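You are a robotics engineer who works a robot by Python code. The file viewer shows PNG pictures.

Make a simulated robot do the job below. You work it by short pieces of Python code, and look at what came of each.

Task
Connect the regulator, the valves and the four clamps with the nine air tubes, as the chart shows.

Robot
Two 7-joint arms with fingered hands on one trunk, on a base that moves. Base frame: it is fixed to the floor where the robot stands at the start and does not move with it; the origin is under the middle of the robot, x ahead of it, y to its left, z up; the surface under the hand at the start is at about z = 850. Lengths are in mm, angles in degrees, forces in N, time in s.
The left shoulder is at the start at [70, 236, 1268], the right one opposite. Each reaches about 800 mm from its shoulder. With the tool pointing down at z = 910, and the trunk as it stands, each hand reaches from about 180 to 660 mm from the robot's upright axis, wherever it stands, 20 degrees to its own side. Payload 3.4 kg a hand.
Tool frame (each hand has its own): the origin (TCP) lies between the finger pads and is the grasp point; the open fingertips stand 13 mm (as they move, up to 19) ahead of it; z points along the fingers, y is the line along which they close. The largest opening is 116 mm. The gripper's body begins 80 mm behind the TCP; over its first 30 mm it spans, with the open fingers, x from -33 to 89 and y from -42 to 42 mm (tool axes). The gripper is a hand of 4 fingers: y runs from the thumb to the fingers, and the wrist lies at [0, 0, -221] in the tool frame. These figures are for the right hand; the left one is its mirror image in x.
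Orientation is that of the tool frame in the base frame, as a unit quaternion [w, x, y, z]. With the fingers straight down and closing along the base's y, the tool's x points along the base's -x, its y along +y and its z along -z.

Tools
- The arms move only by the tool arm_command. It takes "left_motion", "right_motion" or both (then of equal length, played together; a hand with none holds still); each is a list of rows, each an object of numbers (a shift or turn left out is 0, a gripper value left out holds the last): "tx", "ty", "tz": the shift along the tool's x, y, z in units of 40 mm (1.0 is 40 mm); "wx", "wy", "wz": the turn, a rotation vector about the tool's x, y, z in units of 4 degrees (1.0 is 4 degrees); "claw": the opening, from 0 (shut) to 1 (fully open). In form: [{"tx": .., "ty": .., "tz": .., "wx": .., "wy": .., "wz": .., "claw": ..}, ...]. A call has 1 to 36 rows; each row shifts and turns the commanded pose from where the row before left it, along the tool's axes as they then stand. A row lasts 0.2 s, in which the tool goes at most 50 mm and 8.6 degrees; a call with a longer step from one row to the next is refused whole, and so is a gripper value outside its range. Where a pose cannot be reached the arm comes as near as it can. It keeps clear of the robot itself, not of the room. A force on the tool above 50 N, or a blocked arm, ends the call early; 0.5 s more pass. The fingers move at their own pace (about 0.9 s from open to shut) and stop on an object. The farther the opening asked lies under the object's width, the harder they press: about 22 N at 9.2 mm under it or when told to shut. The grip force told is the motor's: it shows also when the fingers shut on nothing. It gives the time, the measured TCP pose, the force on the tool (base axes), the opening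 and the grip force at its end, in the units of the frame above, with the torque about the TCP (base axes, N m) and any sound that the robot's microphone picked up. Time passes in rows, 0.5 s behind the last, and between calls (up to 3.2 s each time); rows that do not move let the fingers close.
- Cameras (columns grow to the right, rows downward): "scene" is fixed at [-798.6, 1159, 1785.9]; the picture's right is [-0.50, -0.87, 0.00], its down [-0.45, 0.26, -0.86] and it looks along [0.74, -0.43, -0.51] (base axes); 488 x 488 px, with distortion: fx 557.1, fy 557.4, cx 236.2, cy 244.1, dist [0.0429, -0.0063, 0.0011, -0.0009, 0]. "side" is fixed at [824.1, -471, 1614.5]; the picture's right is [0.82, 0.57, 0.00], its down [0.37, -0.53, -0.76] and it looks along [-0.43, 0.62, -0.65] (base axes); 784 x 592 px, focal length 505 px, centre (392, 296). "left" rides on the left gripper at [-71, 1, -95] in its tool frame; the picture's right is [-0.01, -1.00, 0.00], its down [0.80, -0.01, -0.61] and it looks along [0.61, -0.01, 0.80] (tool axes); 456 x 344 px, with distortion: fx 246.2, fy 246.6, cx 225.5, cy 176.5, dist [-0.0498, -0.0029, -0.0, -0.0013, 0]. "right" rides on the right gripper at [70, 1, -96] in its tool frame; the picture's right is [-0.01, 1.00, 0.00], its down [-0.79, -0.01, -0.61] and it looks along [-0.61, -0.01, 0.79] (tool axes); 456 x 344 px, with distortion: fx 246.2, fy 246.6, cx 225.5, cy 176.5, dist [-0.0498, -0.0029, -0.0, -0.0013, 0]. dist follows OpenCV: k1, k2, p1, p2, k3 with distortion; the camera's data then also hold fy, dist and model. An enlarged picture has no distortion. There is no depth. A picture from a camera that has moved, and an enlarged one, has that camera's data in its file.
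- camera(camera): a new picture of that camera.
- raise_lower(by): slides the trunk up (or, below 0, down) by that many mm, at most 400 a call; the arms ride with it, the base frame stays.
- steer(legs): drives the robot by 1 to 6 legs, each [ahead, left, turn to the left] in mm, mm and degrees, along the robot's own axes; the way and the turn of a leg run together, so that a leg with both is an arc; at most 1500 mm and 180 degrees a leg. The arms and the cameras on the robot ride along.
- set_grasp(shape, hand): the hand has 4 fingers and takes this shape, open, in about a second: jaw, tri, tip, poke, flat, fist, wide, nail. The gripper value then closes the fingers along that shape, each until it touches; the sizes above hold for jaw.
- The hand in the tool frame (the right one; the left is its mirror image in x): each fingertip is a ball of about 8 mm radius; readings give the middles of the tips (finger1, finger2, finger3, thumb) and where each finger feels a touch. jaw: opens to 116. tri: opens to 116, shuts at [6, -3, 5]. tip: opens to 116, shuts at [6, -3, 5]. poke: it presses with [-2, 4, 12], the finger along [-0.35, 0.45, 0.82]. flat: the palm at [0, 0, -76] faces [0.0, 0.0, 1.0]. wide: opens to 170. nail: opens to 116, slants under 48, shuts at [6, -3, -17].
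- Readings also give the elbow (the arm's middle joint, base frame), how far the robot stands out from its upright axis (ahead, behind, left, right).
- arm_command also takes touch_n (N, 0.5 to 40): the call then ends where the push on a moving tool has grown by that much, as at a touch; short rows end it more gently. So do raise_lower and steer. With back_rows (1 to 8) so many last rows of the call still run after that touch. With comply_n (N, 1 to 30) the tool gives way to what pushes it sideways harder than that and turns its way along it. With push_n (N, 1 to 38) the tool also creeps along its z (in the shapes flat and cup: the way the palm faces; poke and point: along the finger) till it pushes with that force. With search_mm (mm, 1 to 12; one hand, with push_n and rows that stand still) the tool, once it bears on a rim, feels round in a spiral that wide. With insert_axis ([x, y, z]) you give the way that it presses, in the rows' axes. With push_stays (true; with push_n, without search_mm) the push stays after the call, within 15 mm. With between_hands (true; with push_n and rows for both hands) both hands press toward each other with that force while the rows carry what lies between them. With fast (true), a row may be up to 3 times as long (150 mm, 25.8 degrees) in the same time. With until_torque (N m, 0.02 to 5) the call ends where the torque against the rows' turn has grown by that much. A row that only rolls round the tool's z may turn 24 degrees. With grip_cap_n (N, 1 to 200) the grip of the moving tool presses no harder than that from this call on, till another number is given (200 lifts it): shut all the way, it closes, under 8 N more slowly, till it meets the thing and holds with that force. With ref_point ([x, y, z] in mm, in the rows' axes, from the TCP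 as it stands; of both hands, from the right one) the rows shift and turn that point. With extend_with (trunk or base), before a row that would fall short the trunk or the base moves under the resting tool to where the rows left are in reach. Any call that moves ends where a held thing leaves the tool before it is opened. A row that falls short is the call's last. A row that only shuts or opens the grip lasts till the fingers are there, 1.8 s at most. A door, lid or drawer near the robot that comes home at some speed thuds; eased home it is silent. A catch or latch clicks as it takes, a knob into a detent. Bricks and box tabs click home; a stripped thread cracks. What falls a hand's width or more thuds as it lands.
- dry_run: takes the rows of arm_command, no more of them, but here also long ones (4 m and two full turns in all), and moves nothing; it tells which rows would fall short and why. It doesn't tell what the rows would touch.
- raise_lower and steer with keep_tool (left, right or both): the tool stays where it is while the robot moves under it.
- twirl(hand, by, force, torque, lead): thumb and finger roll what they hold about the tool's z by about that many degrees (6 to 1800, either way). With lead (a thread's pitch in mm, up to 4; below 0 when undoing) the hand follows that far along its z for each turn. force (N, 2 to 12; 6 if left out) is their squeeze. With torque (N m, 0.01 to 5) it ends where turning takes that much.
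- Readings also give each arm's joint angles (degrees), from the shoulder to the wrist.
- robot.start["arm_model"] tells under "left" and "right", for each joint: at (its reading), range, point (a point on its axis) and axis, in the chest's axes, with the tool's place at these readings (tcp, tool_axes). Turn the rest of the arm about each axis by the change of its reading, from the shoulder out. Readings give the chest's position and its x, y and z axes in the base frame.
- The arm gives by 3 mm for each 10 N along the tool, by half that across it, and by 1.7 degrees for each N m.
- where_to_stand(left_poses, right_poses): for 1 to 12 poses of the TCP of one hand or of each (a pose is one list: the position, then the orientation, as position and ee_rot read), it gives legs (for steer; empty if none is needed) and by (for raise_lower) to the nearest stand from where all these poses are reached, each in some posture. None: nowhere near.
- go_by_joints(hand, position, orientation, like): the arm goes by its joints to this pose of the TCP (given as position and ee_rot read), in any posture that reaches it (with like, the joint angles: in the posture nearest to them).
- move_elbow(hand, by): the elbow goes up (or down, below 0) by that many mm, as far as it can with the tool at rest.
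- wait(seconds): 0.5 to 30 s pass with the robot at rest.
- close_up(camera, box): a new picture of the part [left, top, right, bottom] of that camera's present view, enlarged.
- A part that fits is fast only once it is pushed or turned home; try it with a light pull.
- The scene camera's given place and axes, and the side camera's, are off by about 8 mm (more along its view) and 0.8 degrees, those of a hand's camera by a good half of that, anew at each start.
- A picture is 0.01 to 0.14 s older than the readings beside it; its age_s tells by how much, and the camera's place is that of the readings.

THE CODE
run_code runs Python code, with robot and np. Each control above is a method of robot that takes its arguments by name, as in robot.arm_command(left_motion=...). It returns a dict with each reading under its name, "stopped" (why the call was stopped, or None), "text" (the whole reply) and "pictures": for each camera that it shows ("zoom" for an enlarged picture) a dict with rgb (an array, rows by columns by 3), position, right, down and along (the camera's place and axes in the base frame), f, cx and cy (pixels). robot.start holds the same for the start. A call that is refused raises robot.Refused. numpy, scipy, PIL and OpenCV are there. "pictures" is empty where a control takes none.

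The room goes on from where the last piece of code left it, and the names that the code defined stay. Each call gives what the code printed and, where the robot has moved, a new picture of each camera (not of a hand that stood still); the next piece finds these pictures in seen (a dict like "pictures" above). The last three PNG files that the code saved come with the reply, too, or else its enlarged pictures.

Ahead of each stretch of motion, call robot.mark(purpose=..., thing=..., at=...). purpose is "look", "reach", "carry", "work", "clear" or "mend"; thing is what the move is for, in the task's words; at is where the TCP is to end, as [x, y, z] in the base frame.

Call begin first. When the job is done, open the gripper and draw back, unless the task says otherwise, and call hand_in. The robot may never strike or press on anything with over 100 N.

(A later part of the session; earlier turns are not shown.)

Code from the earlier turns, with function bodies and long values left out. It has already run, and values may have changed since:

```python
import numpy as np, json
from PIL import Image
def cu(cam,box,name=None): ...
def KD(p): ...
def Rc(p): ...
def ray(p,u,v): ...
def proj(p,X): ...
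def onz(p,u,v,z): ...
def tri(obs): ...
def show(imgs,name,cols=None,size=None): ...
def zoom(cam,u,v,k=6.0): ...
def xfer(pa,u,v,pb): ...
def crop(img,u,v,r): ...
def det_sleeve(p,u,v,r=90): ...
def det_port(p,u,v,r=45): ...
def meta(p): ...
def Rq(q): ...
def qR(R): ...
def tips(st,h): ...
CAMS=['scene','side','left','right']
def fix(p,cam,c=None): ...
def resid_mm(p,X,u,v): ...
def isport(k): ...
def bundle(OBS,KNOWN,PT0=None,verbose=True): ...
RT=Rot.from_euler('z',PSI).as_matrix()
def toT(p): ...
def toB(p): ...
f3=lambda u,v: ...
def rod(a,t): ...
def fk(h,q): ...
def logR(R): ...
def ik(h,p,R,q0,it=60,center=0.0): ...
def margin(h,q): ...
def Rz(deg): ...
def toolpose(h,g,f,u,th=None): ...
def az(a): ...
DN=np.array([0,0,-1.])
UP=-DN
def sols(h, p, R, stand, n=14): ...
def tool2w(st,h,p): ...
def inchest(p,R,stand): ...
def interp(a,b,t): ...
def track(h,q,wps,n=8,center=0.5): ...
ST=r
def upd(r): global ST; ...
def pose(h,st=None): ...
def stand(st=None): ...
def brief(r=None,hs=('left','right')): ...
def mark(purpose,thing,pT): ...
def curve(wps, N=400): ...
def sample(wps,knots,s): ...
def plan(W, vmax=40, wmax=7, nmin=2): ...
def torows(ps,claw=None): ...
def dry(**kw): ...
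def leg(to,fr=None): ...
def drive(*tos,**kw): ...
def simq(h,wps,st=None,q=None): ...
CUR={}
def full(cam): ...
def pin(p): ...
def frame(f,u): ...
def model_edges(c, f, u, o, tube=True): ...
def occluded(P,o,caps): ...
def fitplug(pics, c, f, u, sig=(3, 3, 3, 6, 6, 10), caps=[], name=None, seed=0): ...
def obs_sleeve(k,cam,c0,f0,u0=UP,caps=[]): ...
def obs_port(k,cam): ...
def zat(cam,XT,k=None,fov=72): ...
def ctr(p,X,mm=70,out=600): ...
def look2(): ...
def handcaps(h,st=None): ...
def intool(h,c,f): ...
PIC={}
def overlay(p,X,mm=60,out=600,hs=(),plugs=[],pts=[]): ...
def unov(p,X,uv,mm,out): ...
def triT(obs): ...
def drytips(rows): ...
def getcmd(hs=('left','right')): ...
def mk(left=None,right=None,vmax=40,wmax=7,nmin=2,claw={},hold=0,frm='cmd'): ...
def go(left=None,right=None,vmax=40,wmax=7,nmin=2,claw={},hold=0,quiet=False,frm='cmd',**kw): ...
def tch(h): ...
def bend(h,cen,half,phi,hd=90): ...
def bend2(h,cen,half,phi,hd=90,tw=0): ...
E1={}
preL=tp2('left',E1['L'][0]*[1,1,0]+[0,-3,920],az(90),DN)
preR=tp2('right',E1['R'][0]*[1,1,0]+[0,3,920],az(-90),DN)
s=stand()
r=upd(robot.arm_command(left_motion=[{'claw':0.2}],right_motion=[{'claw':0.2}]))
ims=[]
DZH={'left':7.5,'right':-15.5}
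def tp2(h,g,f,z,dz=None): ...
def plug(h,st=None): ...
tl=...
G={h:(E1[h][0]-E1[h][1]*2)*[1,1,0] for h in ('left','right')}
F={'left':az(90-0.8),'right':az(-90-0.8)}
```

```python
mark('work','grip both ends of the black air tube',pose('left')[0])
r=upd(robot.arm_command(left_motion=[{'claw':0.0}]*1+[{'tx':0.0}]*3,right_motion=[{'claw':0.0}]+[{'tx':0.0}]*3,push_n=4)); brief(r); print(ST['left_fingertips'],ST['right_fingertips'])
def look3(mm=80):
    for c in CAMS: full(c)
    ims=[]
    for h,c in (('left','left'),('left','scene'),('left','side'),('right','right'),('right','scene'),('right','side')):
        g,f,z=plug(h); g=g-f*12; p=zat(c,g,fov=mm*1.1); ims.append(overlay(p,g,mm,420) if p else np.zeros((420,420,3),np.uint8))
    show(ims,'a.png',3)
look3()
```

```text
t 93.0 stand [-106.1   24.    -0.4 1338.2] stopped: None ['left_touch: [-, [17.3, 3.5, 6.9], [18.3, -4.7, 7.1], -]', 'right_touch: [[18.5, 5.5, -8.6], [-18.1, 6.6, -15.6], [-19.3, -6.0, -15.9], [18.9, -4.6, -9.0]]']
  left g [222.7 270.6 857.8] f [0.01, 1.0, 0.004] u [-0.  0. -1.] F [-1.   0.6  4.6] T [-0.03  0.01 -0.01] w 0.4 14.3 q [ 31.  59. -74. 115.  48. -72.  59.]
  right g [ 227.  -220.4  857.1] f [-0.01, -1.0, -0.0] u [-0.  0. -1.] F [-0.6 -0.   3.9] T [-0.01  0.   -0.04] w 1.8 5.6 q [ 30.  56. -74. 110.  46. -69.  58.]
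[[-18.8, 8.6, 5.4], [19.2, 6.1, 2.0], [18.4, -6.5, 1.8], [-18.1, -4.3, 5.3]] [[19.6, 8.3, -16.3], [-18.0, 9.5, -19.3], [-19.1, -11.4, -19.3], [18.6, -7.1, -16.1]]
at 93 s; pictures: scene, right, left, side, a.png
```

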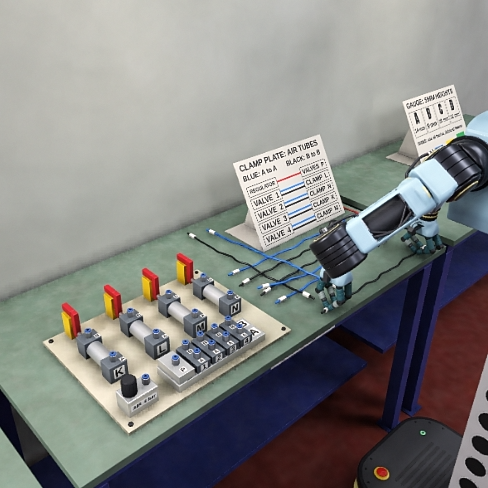

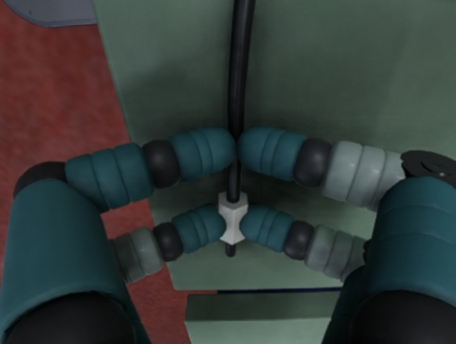

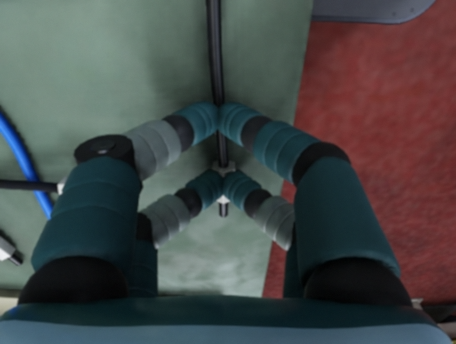

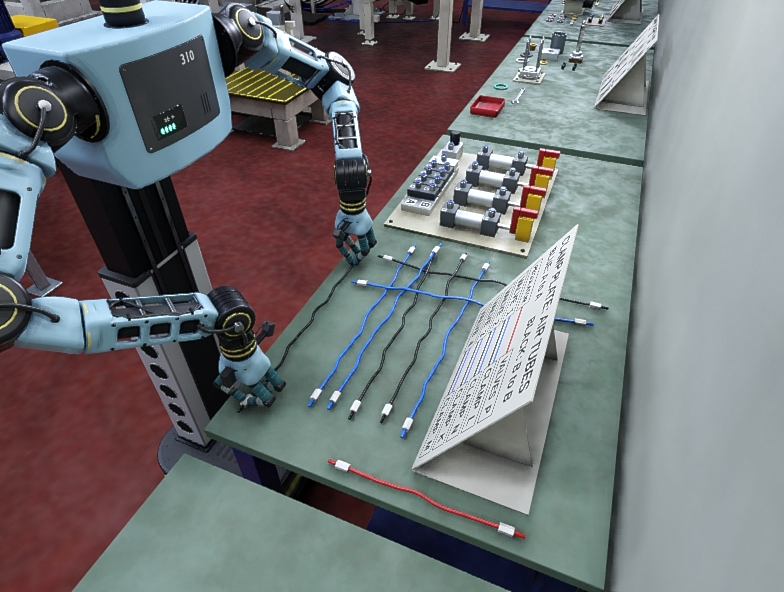

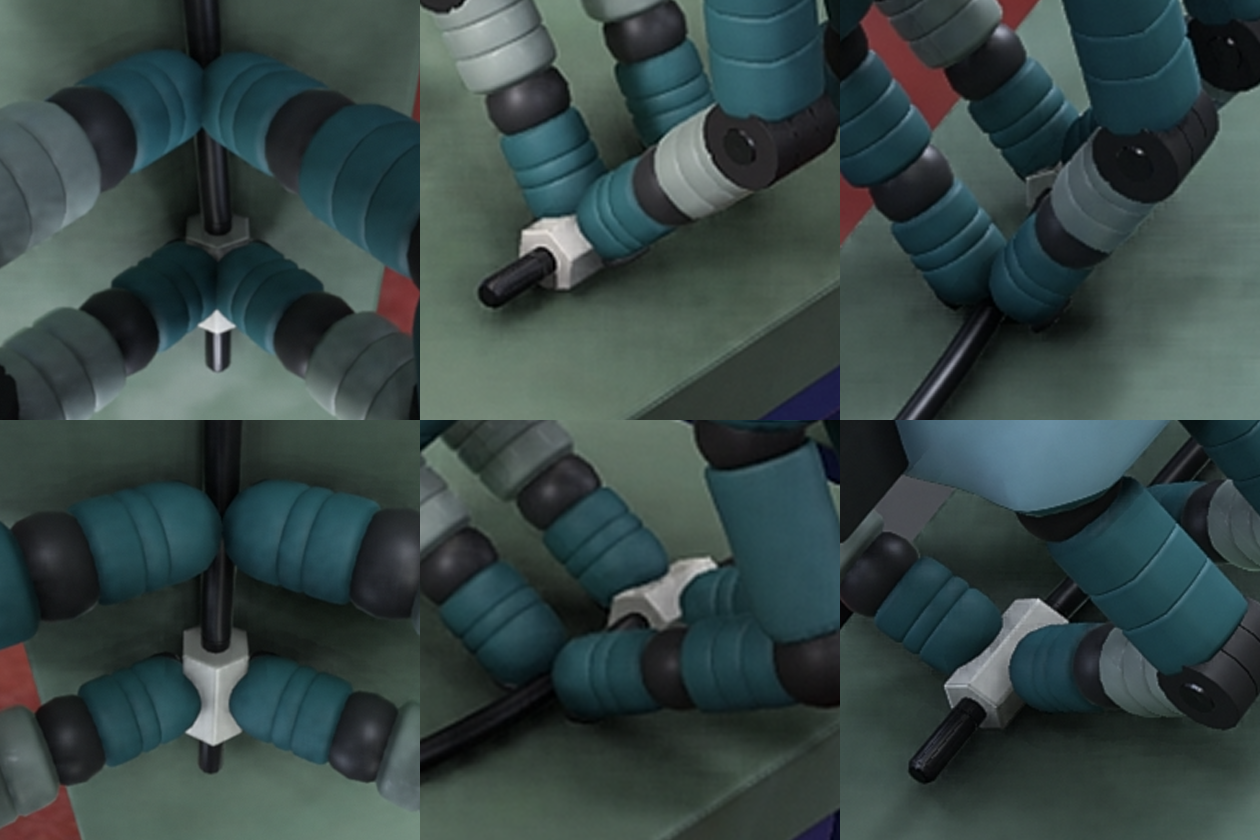

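```python
mark('carry','black air tube',G['left']+[0,0,890])
go(**{h:[tp2(h,G[h]-F[h]*1.0+[0,0,884],F[h],DN)] for h in G},vmax=8); print(ST['left_fingertips'],ST['right_fingertips'])
r=upd(robot.wait(seconds=1.5)); brief(r); print(ST['left_fingertips'],ST['right_fingertips'])
look3()
```

```text
t 95.4 stand [-106.2   24.    -0.4 1339. ] stopped: None ['left_touch: [-, [17.6, 3.5, 7.0], [18.7, -5.6, 7.5], -]', 'right_touch: [-, [-18.8, 5.4, -12.0], [-19.1, -4.7, -13.2], -]']
  left g [222.5 269.7 884. ] f [0.01, 1.0, 0.005] u [-0.  0. -1.] F [ 0.   0.1 -0.5] T [ 0.03 -0.03  0.02] w 0.4 21.9 q [ 33.  61. -73. 120.  50. -75.  60.]
  right g [ 227.9 -220.1  883.4] f [-0.01, -1.0, 0.001] u [-0. -0. -1.] F [-0.4  1.1 -0.2] T [ 0.   -0.04  0.02] w 0.0 14.5 q [ 31.  59. -73. 115.  48. -72.  59.]
[[-18.5, 8.5, 5.0], [19.7, 4.6, 2.5], [18.4, -6.5, 1.8], [-18.1, -4.3, 5.3]] [[18.7, 8.9, -16.9], [-19.1, 9.3, -19.6], [-19.2, -8.8, -19.1], [18.6, -7.1, -16.1]]
t 96.9 stand [-106.2   24.    -0.4 1339. ] stopped: None ['left_touch: [-, [18.0, 4.1, 6.8], [19.1, -4.5, 8.8], -]', 'right_touch: [-, [-18.7, 5.0, -11.7], [-18.9, -5.4, -13.3], -]']
  left g [222.4 269.6 883.8] f [0.01, 1.0, 0.005] u [-0.  0. -1.] F [ 0.2 -0.3 -0. ] T [ 0.02 -0.01  0.01] w 0.4 22.2 q [ 33.  61. -73. 120.  50. -75.  60.]
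  right g [ 227.8 -220.   883.3] f [-0.01, -1.0, 0.001] u [-0. -0. -1.] F [ 0.   0.2 -0.1] T [-0.02  0.02  0.01] w 0.0 21.5 q [ 31.  59. -73. 115.  48. -72.  59.]
[[-18.5, 8.5, 5.0], [19.7, 4.6, 2.5], [18.4, -6.5, 1.8], [-18.1, -4.3, 5.3]] [[18.7, 8.9, -16.9], [-19.1, 7.9, -19.0], [-19.2, -8.8, -19.1], [19.3, -6.4, -17.1]]
at 97 s; pictures: scene, right, left, side, a.png
```

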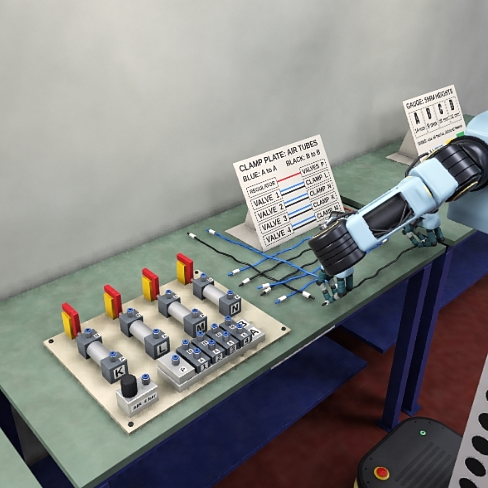

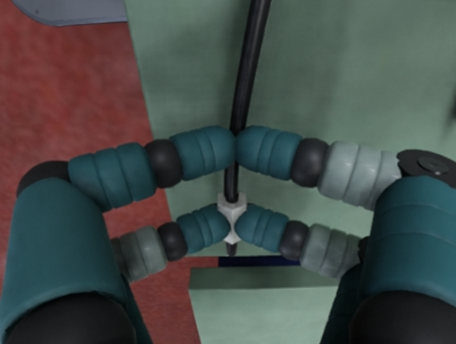

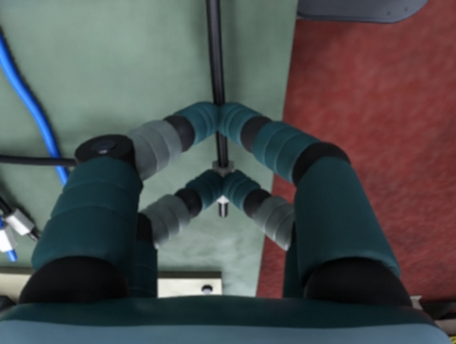

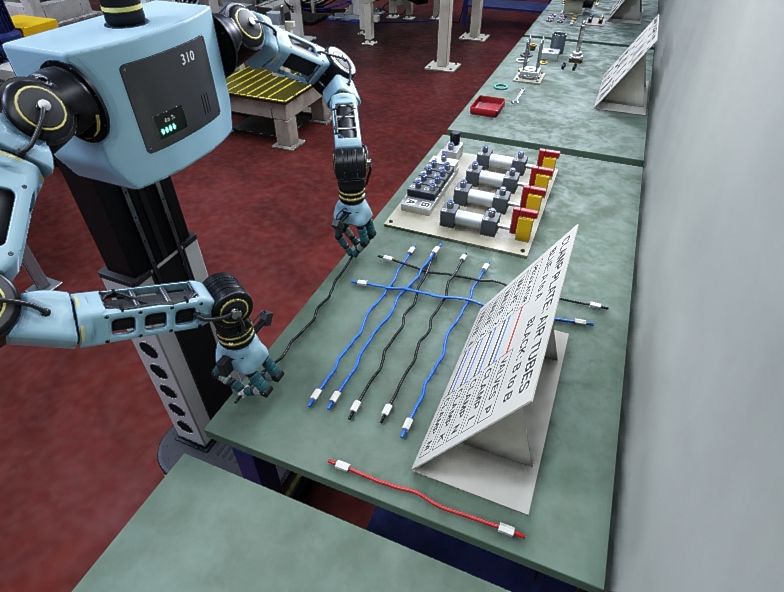

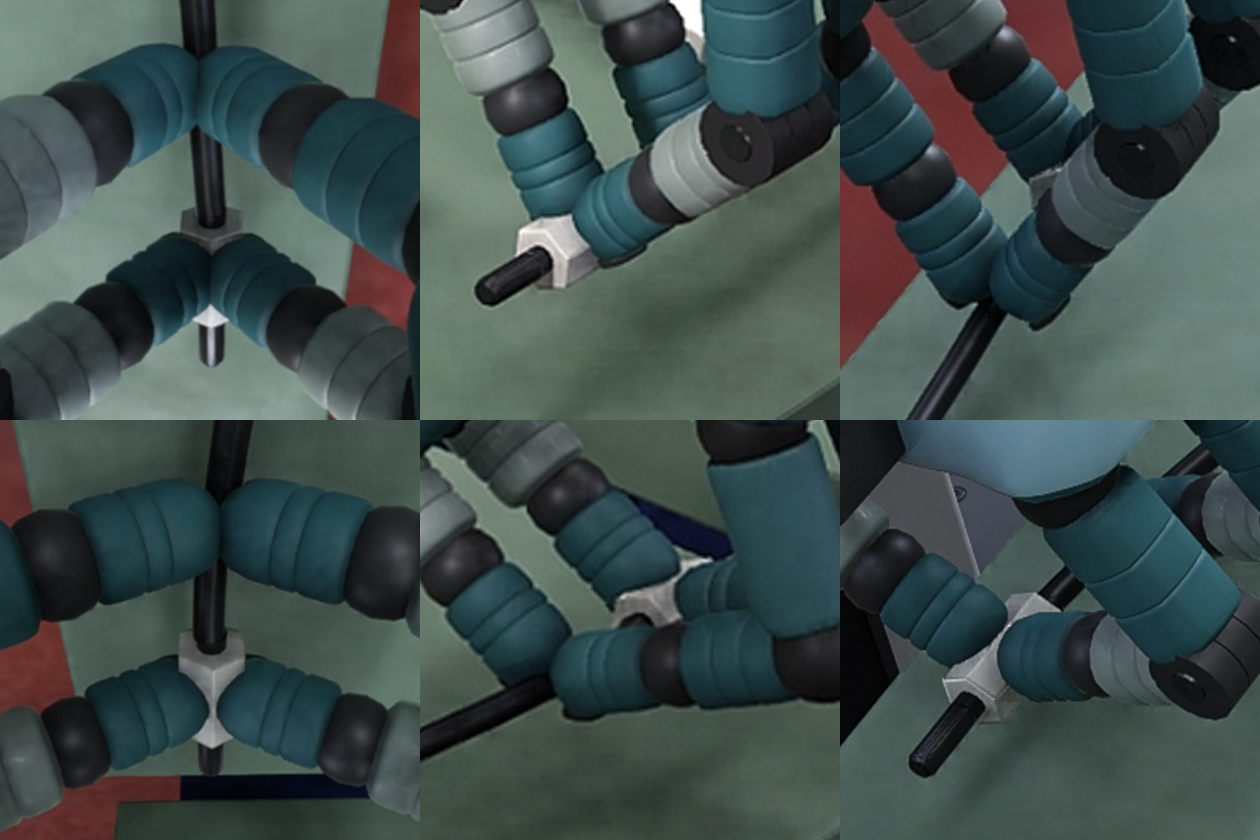

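```python
def half(phi,L=470): p=np.radians(max(phi,1e-3)); return (L*np.sin(p)/p+20*np.cos(p))/2
seq=[((227,25,900),half(12),12),((240,25,925),half(35),35)]
W={h:[bend2(h,*s) for s in seq] for h in ('left','right')}
d=dry(**W)
if 'short' not in d['text']:
    mark('carry','black air tube',W['left'][-1][0]); go(**W,vmax=15,wmax=4)
    print(ST['left_fingertips'],ST['right_fingertips']); look3()
```

```text
7 rows; every row is in reach
left fingertips at the last pose, as now bent (base frame): [[191.0, 274.0, 949.0], [181.0, 305.0, 930.0], [170.0, 303.0, 930.0], [179.0, 272.0, 948.0]]
right fingertips at the last pose, as now bent (base frame): [[280.0, -114.0, 949.0], [288.0, -145.0, 928.0], [271.0, -149.0, 928.0], [267.0, -117.0, 949.0]]
t 99.7 stand [-106.2   24.    -0.4 1339. ] stopped: None ['left_touch: [-, [18.3, 4.0, 6.6], [17.7, -4.9, 8.2], -]', 'right_touch: [-, [-18.2, 4.3, -14.8], [-18.8, -5.2, -16.4], -]']
  left g [240.5 254.3 925.6] f [0.002, 0.819, -0.573] u [-0.   -0.57 -0.82] F [-0.7 -0.4 -0.8] T [ 0.04 -0.04  0.01] w 0.4 21.9 q [ 27.  77. -63. 114. 100. -46.  18.]
  right g [ 239.1 -204.2  926.9] f [0.002, -0.818, -0.576] u [-0.    0.58 -0.82] F [ 0.1  0.2 -0.9] T [ 0.03 -0.01 -0.04] w 0.0 22.1 q [ 25.  73. -63. 112.  97. -46.  19.]
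[[-18.5, 8.5, 5.0], [19.7, 4.6, 2.5], [18.9, -4.9, 1.6], [-18.1, -4.3, 5.3]] [[18.7, 8.9, -16.9], [-18.8, 6.4, -19.8], [-19.5, -7.8, -19.7], [19.3, -6.4, -17.1]]
at 100 s; pictures: scene, right, left, side, a.png
```

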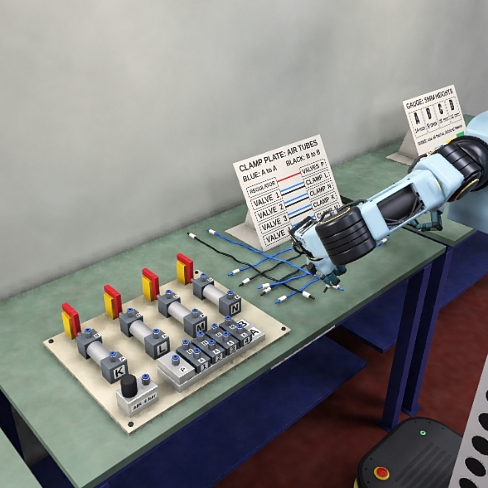

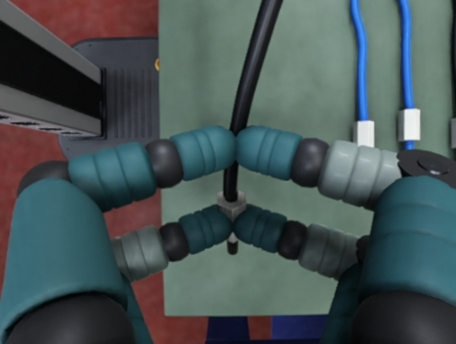

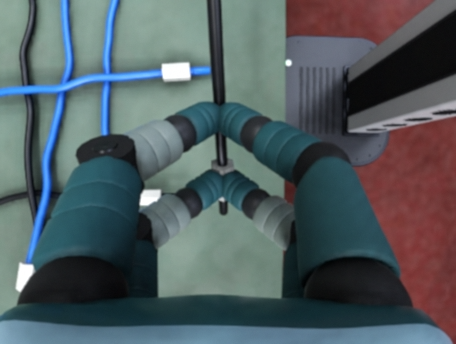

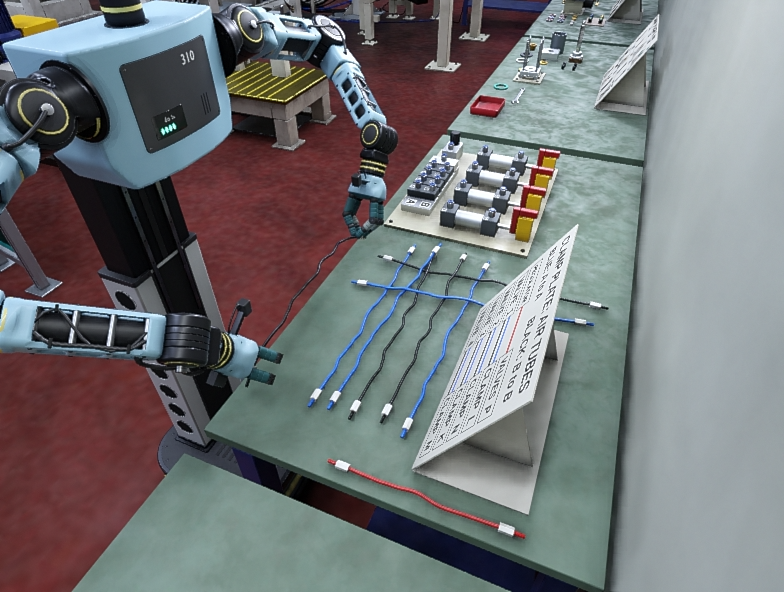

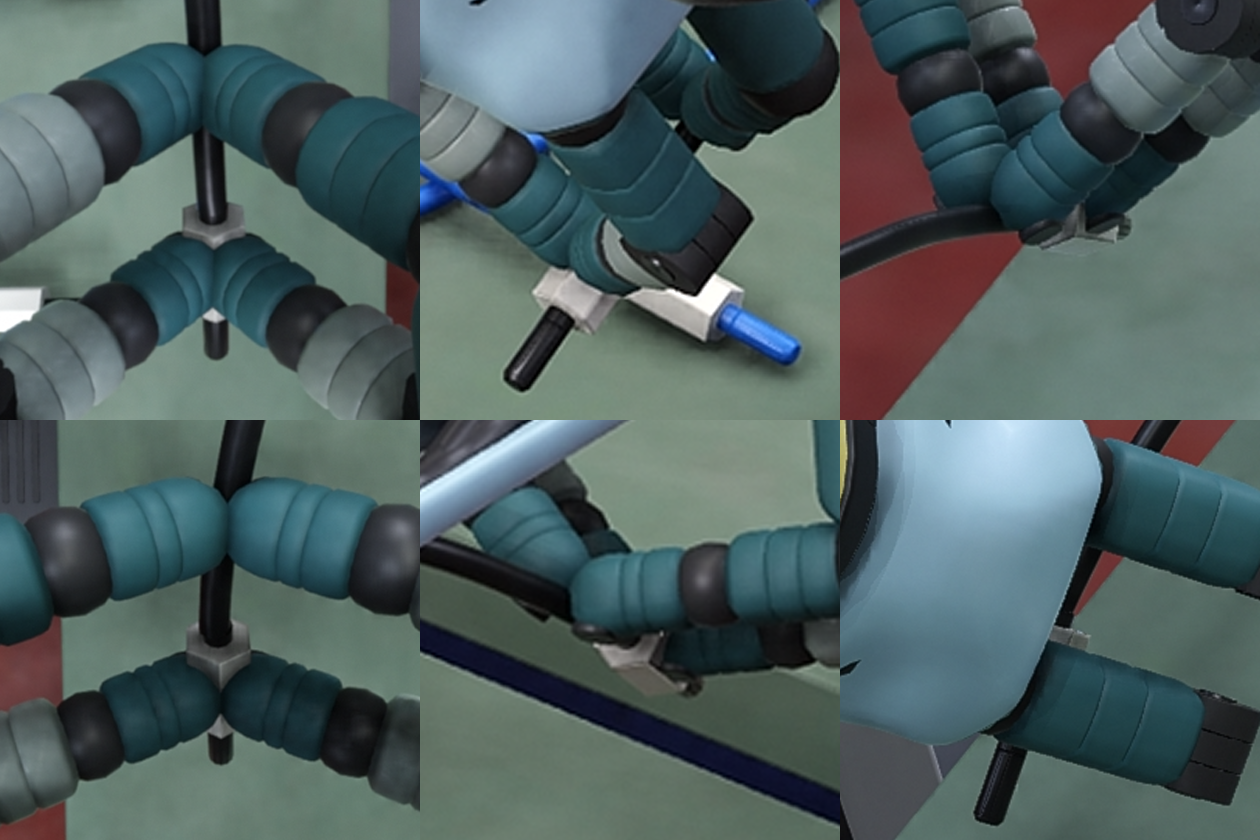

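```python
seq=[((270,25,965),half(62)-4,62),((300,25,1000),half(90)-10,90)]
W={h:[bend2(h,*s) for s in seq] for h in ('left','right')}
d=dry(**W)
if 'short' not in d['text']:
    mark('carry','black air tube',W['left'][-1][0]); go(**W,vmax=20,wmax=5)
    print(ST['left_fingertips'],ST['right_fingertips']); look3()
```

```text
10 rows; every row is in reach
left fingertips at the last pose, as now bent (base frame): [[262.0, 232.0, 1038.0], [260.0, 233.0, 1000.0], [251.0, 233.0, 1000.0], [251.0, 229.0, 1037.0]]
right fingertips at the last pose, as now bent (base frame): [[326.0, -44.0, 1038.0], [326.0, -47.0, 1000.0], [312.0, -51.0, 1000.0], [312.0, -47.0, 1038.0]]
t 105.0 stand [-106.2   24.    -0.4 1338.2] stopped: None ['right_touch: [-, [-19.3, 4.0, -17.5], [-17.8, -5.1, -17.1], -]']
  left g [ 300.2  165.1 1000.4] f [-0.001, 0.001, -1.0] u [-0. -1. -0.] F [ 0.2  0.4 -0.4] T [-0.03  0.01 -0.02] w 0.4 4.4 q [ 14.  50. -41.  81. 149. -73. -25.]
  right g [ 300.  -115.5  999.8] f [-0.003, -0.001, -1.0] u [-0.  1. -0.] F [ 0.2  0.4 -0.2] T [0.01 0.01 0.  ] w 0.0 21.6 q [ 14.  48. -41.  82. 147. -71. -23.]
[[-18.1, 9.0, 6.2], [19.0, 5.1, 2.6], [18.9, -4.9, 1.6], [-18.0, -4.1, 6.5]] [[18.7, 8.9, -16.9], [-19.5, 6.7, -19.6], [-19.6, -6.8, -19.8], [19.3, -6.4, -17.1]]
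at 105 s; pictures: scene, right, left, side, a.png
```

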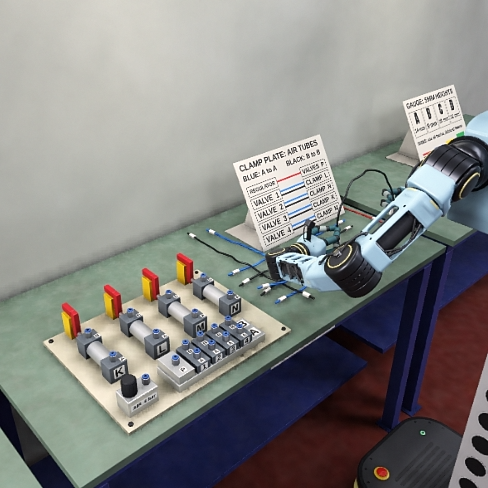

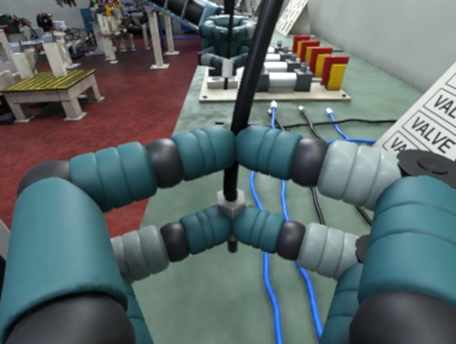

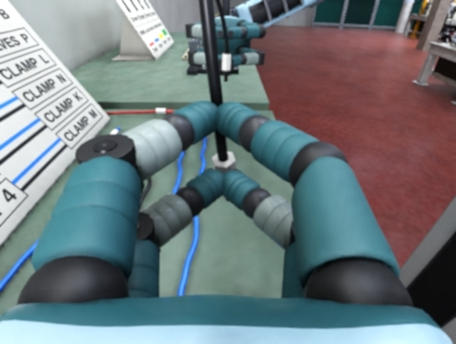

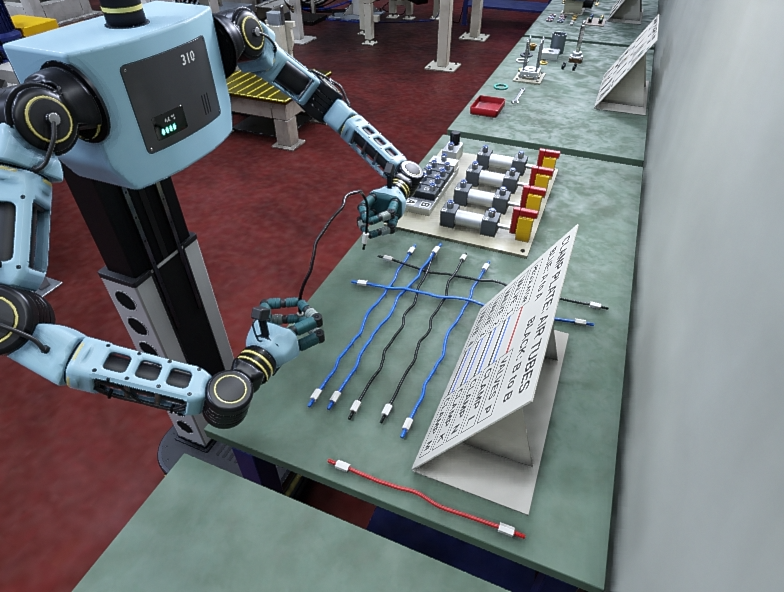

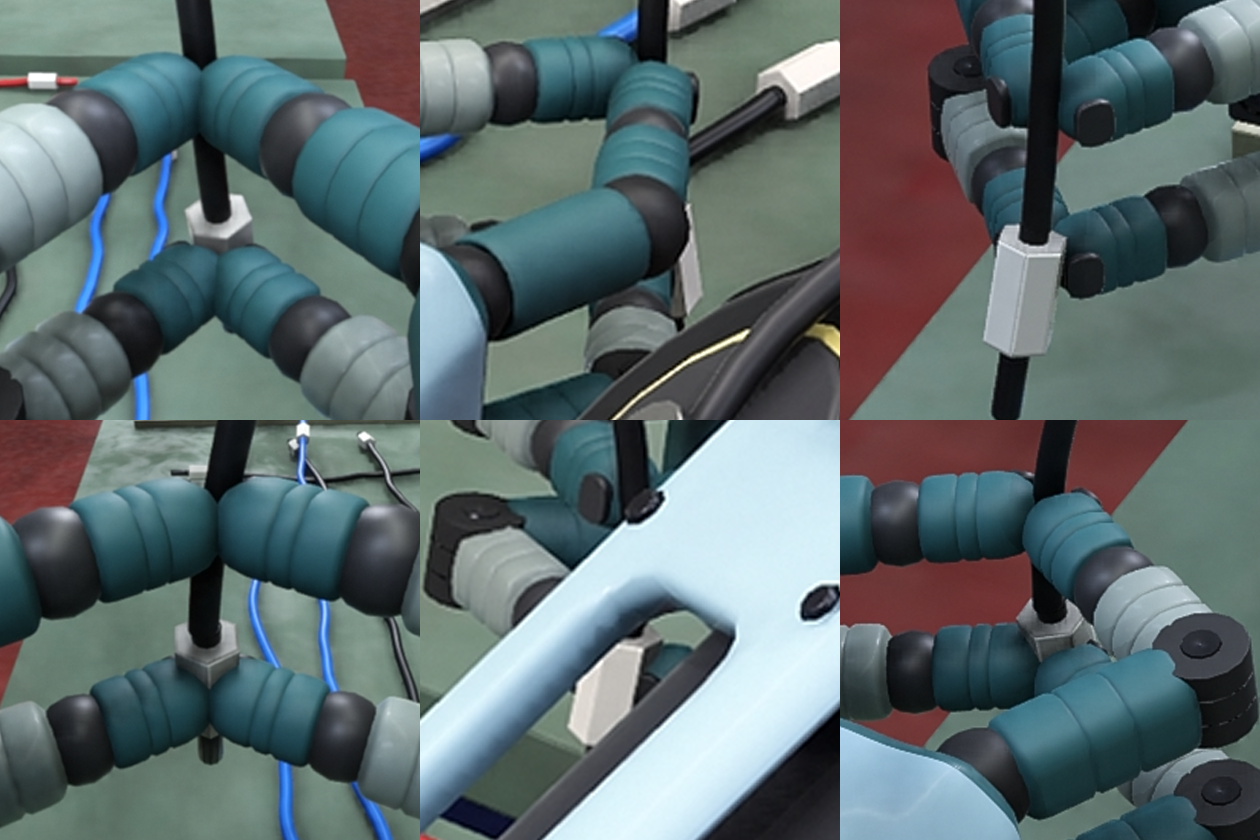

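```python
for c in CAMS: full(c)
a=cu('side',[250,170,450,370],'b.png')
tl=[]
for h,cams,off in [('right',['right','left','side'],[0,3,-3]),('left',['left','right','side'],[0,-8,-10])]:
    g,f,z=plug(h); PIC[h]=[zat(c,g+off) for c in cams]
    cc,ff,uu,ti=fitplug(PIC[h],g+off,DN,-z,sig=(4,3,2,6,6,20),caps=[(C,r_*0.85) for C,r_ in handcaps('left')+handcaps('right')],name=h); tl+=ti
    print(h,cc.round(1),ff.round(2),uu.round(2),intool(h,cc,ff))
show(tl,'a.png',3,size=400)
```

```text
right [ 297.4 -109.   999.6] [ 0.04  0.08 -1.  ] [-0.04 -1.   -0.08] (array([-19.23,  -2.61,  -8.99]), array([-1.  ,  0.04,  0.08]))
left [299.  153.9 998.9] [-0.07 -0.26 -0.96] [-0.28  0.93 -0.23] (array([20.49, -1.18, 18.74]), array([ 0.96, -0.07,  0.26]))
at 105 s; pictures: b.png, a.png
```

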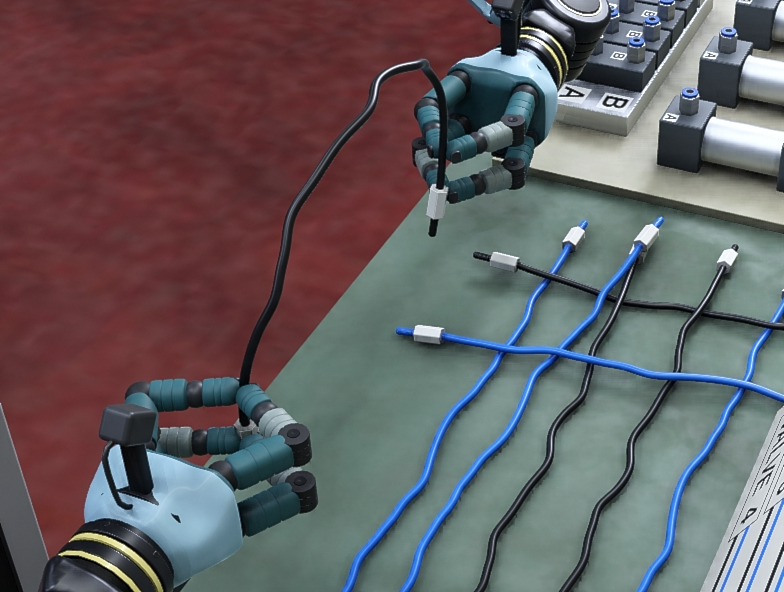

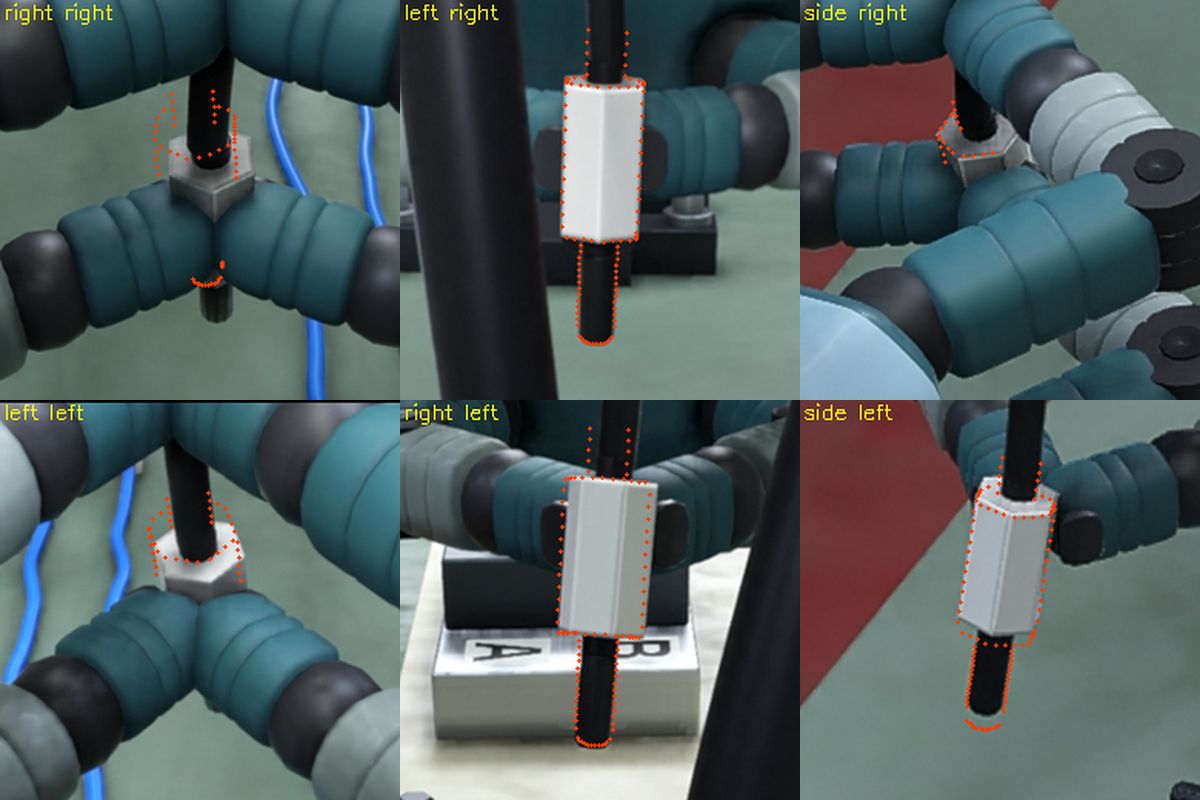

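```python
mark('mend','black air tube, left sleeve (popped out)',pose('left')[0])
r=upd(robot.arm_command(left_motion=[{'claw':0.2},{'tx':0.0},{'tx':0.0}])); brief(r); print(ST['left_fingertips'],ST['right_fingertips'])
for c in CAMS: full(c)
a=cu('side',[250,170,450,370],'b.png')
g=plug('left')[0]; show([overlay(zat(c,g,fov=100),g,90,400) for c in ('left','right','scene')],'a.png')
```

```text
t 106.4 stand [-106.2   24.    -0.4 1338.2] stopped: None ['right_touch: [-, [-19.5, 4.2, -16.5], [-17.8, -4.7, -15.3], -]']
  left g [ 300.   165.2 1000.6] f [-0.001, 0.001, -1.0] u [-0. -1. -0.] F [-0.1  0.3  0.1] T [0.01 0.04 0.01] w 23.7 0.0 q [ 14.  50. -41.  81. 149. -73. -25.]
  right g [ 300.  -115.6  999.7] f [-0.003, -0.001, -1.0] u [-0.  1. -0.] F [ 0.3 -0.3 -0.3] T [-0.01  0.01 -0.02] w 0.0 22.4 q [ 14.  48. -41.  82. 147. -71. -23.]
[[-19.5, 20.0, 5.0], [18.8, 20.1, 3.8], [19.6, -19.4, 5.2], [-18.4, -18.3, 4.0]] [[18.7, 8.9, -16.9], [-19.5, 6.7, -19.6], [-19.6, -6.8, -19.8], [19.3, -6.4, -17.1]]
at 107 s; pictures: scene, right, left, side, b.png, a.png
```

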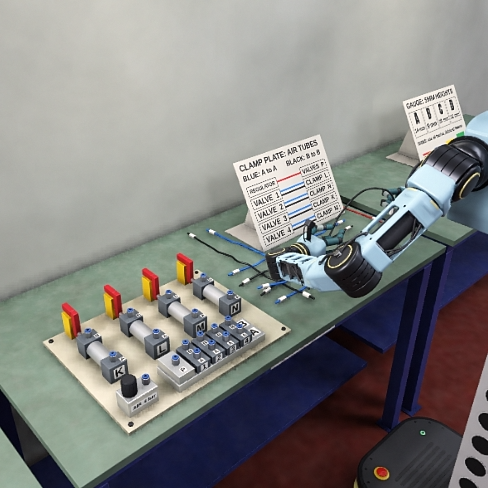

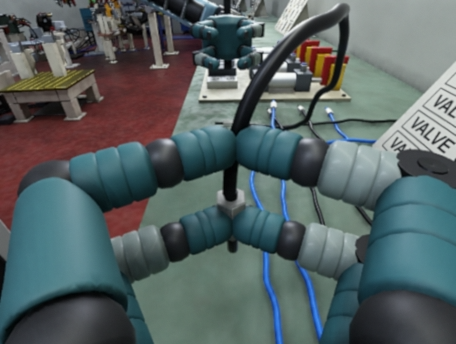

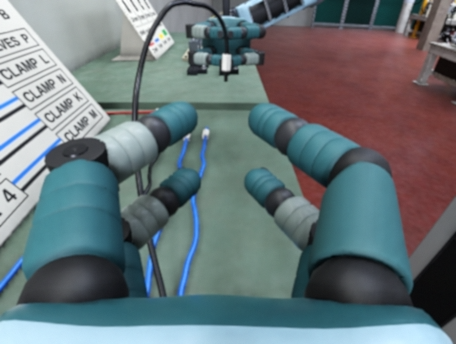

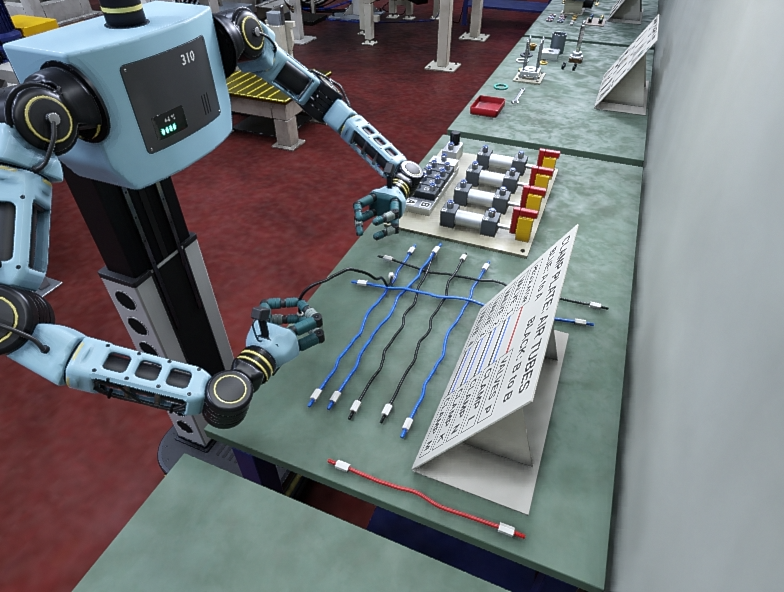

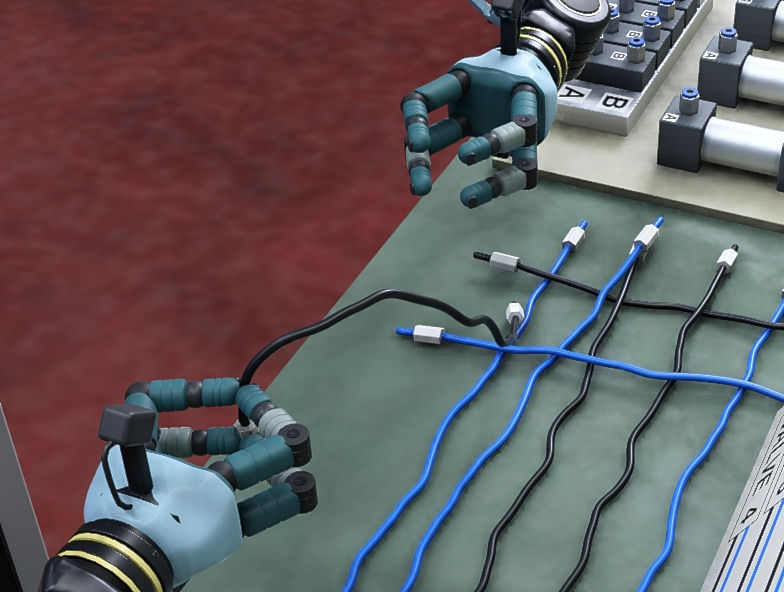

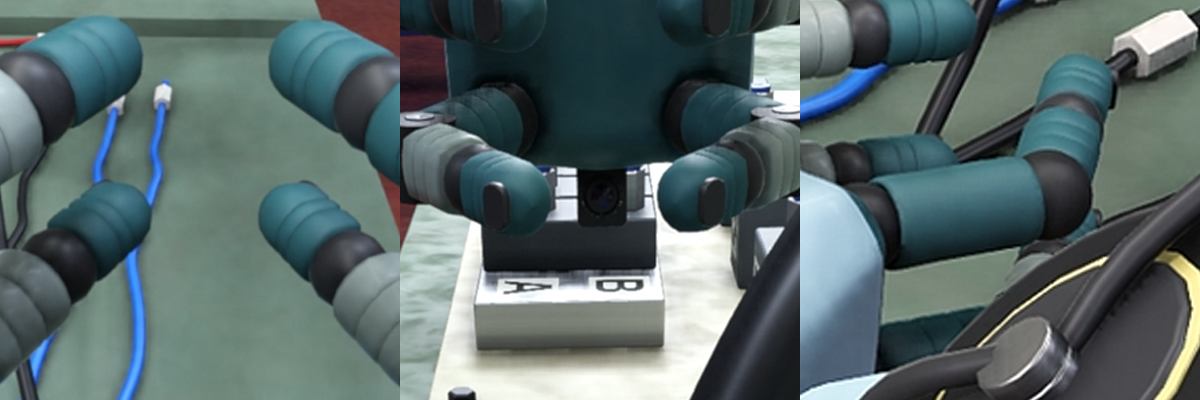

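```python
W=[tp2('right',(295,-110,1100),DN,az(90)),tp2('right',(290,-110,1210),DN,az(90))]
d=dry(right=W); print(simq('right',[pose('right')]+W))
if 'short' not in d['text']:
    mark('mend','black air tube (free end fell)',W[-1][0]); go(right=W,vmax=22); print(ST['right_fingertips'])
    r=upd(robot.wait(seconds=1.5)); brief(r)
```

```text
8 rows; every row is in reach
right fingertips at the last pose, as now bent (base frame): [[315.0, -42.0, 1248.0], [315.0, -45.0, 1210.0], [301.0, -48.0, 1210.0], [302.0, -45.0, 1248.0]]
(21, [array([  2.,  36., -10., 101., 125., -76.,   5.]), array([  6.,  33.,   1., 114., 121., -78.,  27.])])
t 109.6 stand [-106.2   24.    -0.4 1338. ] stopped: None ['right_touch: [-, [-19.3, 4.0, -16.3], [-18.0, -4.4, -15.2], -]']
  right g [ 291.1 -110.3 1209.9] f [-0.003, -0.001, -1.0] u [ 0.  1. -0.] F [-0.2 -0.6 -1.1] T [-0.01  0.04  0.02] w 0.0 21.7 q [  7.  59. -13. 116. 145. -62.  10.]
[[18.7, 8.9, -16.9], [-19.5, 6.7, -19.6], [-19.6, -6.8, -19.8], [19.3, -6.4, -17.1]]
t 111.1 stand [-106.2   24.    -0.4 1338. ] stopped: None ['right_touch: [-, [-19.1, 4.6, -15.7], [-17.9, -4.2, -16.4], -]']
  left g [300.5 165.  999. ] f [-0.001, 0.001, -1.0] u [-0. -1. -0.] F [-0.1  0.2 -0.1] T [-0.01 -0.02 -0.02] w 23.7 0.1 q [ 14.  50. -41.  81. 149. -73. -25.]
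  right g [ 291.1 -110.2 1209.7] f [-0.003, -0.001, -1.0] u [-0.  1. -0.] F [-0.   0.3 -0.4] T [-0.02  0.05  0.  ] w 0.0 22.2 q [  7.  59. -13. 116. 145. -62.  10.]
at 111 s; pictures: scene, right, side
```

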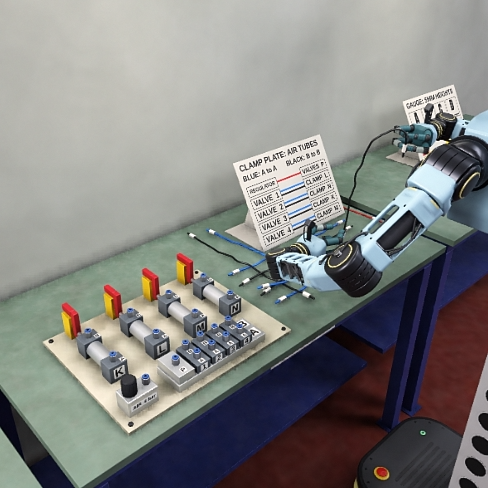

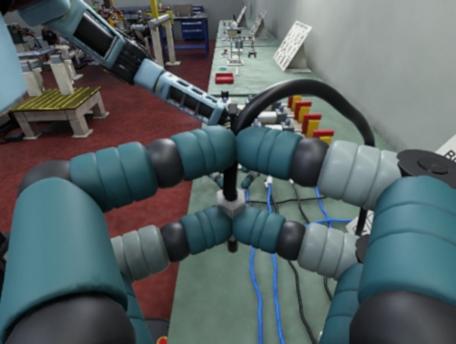

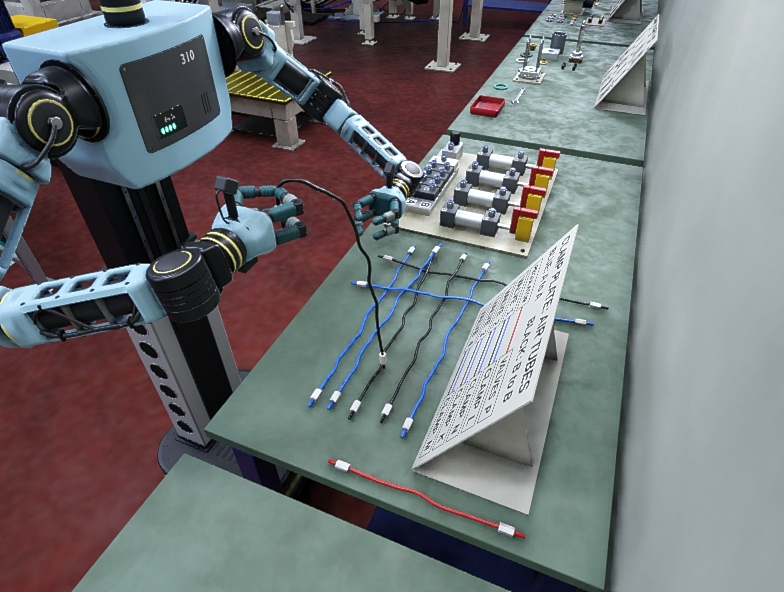

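```python
for c in CAMS: full(c)
Image.fromarray(CUR['left']['rgb']).resize((912,688),Image.BICUBIC).save('b.png')
P=fix(CUR['side'],'side')
for z in (900,930,960,990): X=toT(onz(P,383,358,z)); print(X.round(0),proj(fix(CUR['left'],'left'),toB(X)),proj(fix(CUR['scene'],'scene'),toB(X)))
a=cu('scene',[300,160,390,250],'a.png')
```

```text
[431. -62. 900.] [139.23 138.09] [344.1 229.4]
[443. -86. 930.] [132.7  113.41] [346.97 217.89]
[ 454. -111.  960.] [126.36  89.15] [349.83 206.45]
[ 465. -135.  990.] [120.24  65.39] [352.67 195.08]
at 112 s; pictures: b.png, a.png
```

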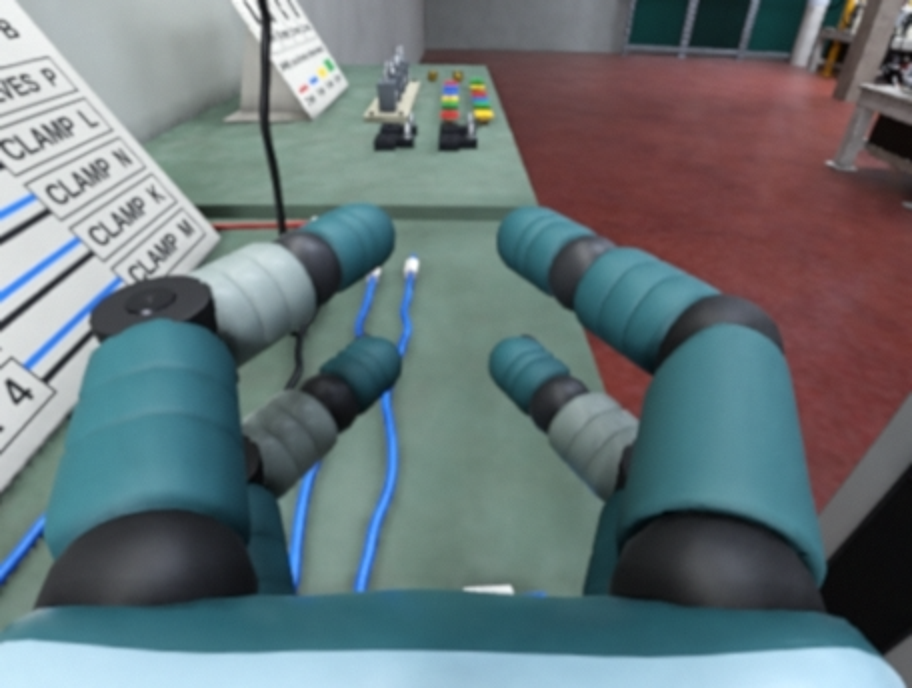

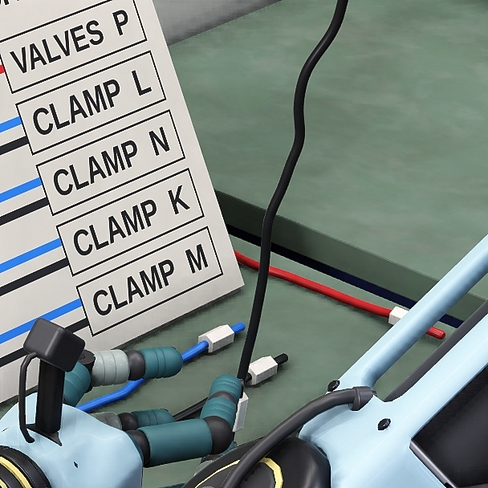

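```python
WR=[tp2('right',(262,-100,1280),DN,az(90))]; WL=[tp2('left',(385,70,965),DN,az(-90))]
d=dry(right=WR,left=WL)
if 'short' not in d['text']:
    mark('mend','black air tube, hanging sleeve',WL[-1][0]); go(right=WR,left=WL,vmax=20,claw={'left':0.35})
    r=upd(robot.wait(seconds=1.5)); brief(r)
```

```text
6 rows; every row is in reach
left fingertips at the last pose, as now bent (base frame): [[378.0, 161.0, 1003.0], [378.0, 162.0, 965.0], [339.0, 152.0, 965.0], [340.0, 153.0, 1002.0]]
right fingertips at the last pose, as now bent (base frame): [[286.0, -39.0, 1317.0], [286.0, -42.0, 1279.0], [272.0, -45.0, 1279.0], [272.0, -42.0, 1317.0]]
t 114.6 stand [-106.2   24.    -0.4 1338.4] stopped: None ['right_touch: [-, [-19.8, 3.5, -15.7], [-18.0, -5.0, -15.7], -]']
  left g [385.2  71.6 964.1] f [-0.001, 0.003, -1.0] u [ 0. -1. -0.] F [-0.6 -0.3  0.3] T [ 0.04 -0.01 -0.01] w 40.9 0.0 q [ 31.  23. -45.  50. 138. -76. -25.]
  right g [ 261.9 -100.1 1278.4] f [-0.001, 0.003, -1.0] u [-0.  1.  0.] F [-0.1  0.1  0.3] T [0.   0.01 0.01] w 0.0 21.8 q [  4.  58.  -1. 127. 143. -59.  25.]
t 116.1 stand [-106.2   24.    -0.4 1338.4] stopped: None ['right_touch: [-, [-18.9, 3.8, -16.2], [-17.6, -4.5, -15.7], -]']
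  left g [385.3  71.6 964.1] f [0.001, 0.001, -1.0] u [ 0. -1. -0.] F [ 0.1 -0.1  0. ] T [-0.02  0.01  0.03] w 40.9 0.0 q [ 31.  23. -45.  50. 138. -76. -25.]
  right g [ 261.9 -100.1 1278.4] f [-0.001, 0.001, -1.0] u [-0.  1.  0.] F [ 0.1  0.2 -0.5] T [-0.01  0.06 -0.01] w 0.0 21.9 q [  4.  58.  -1. 127. 143. -59.  25.]
at 116 s; pictures: scene, right, left, side
```

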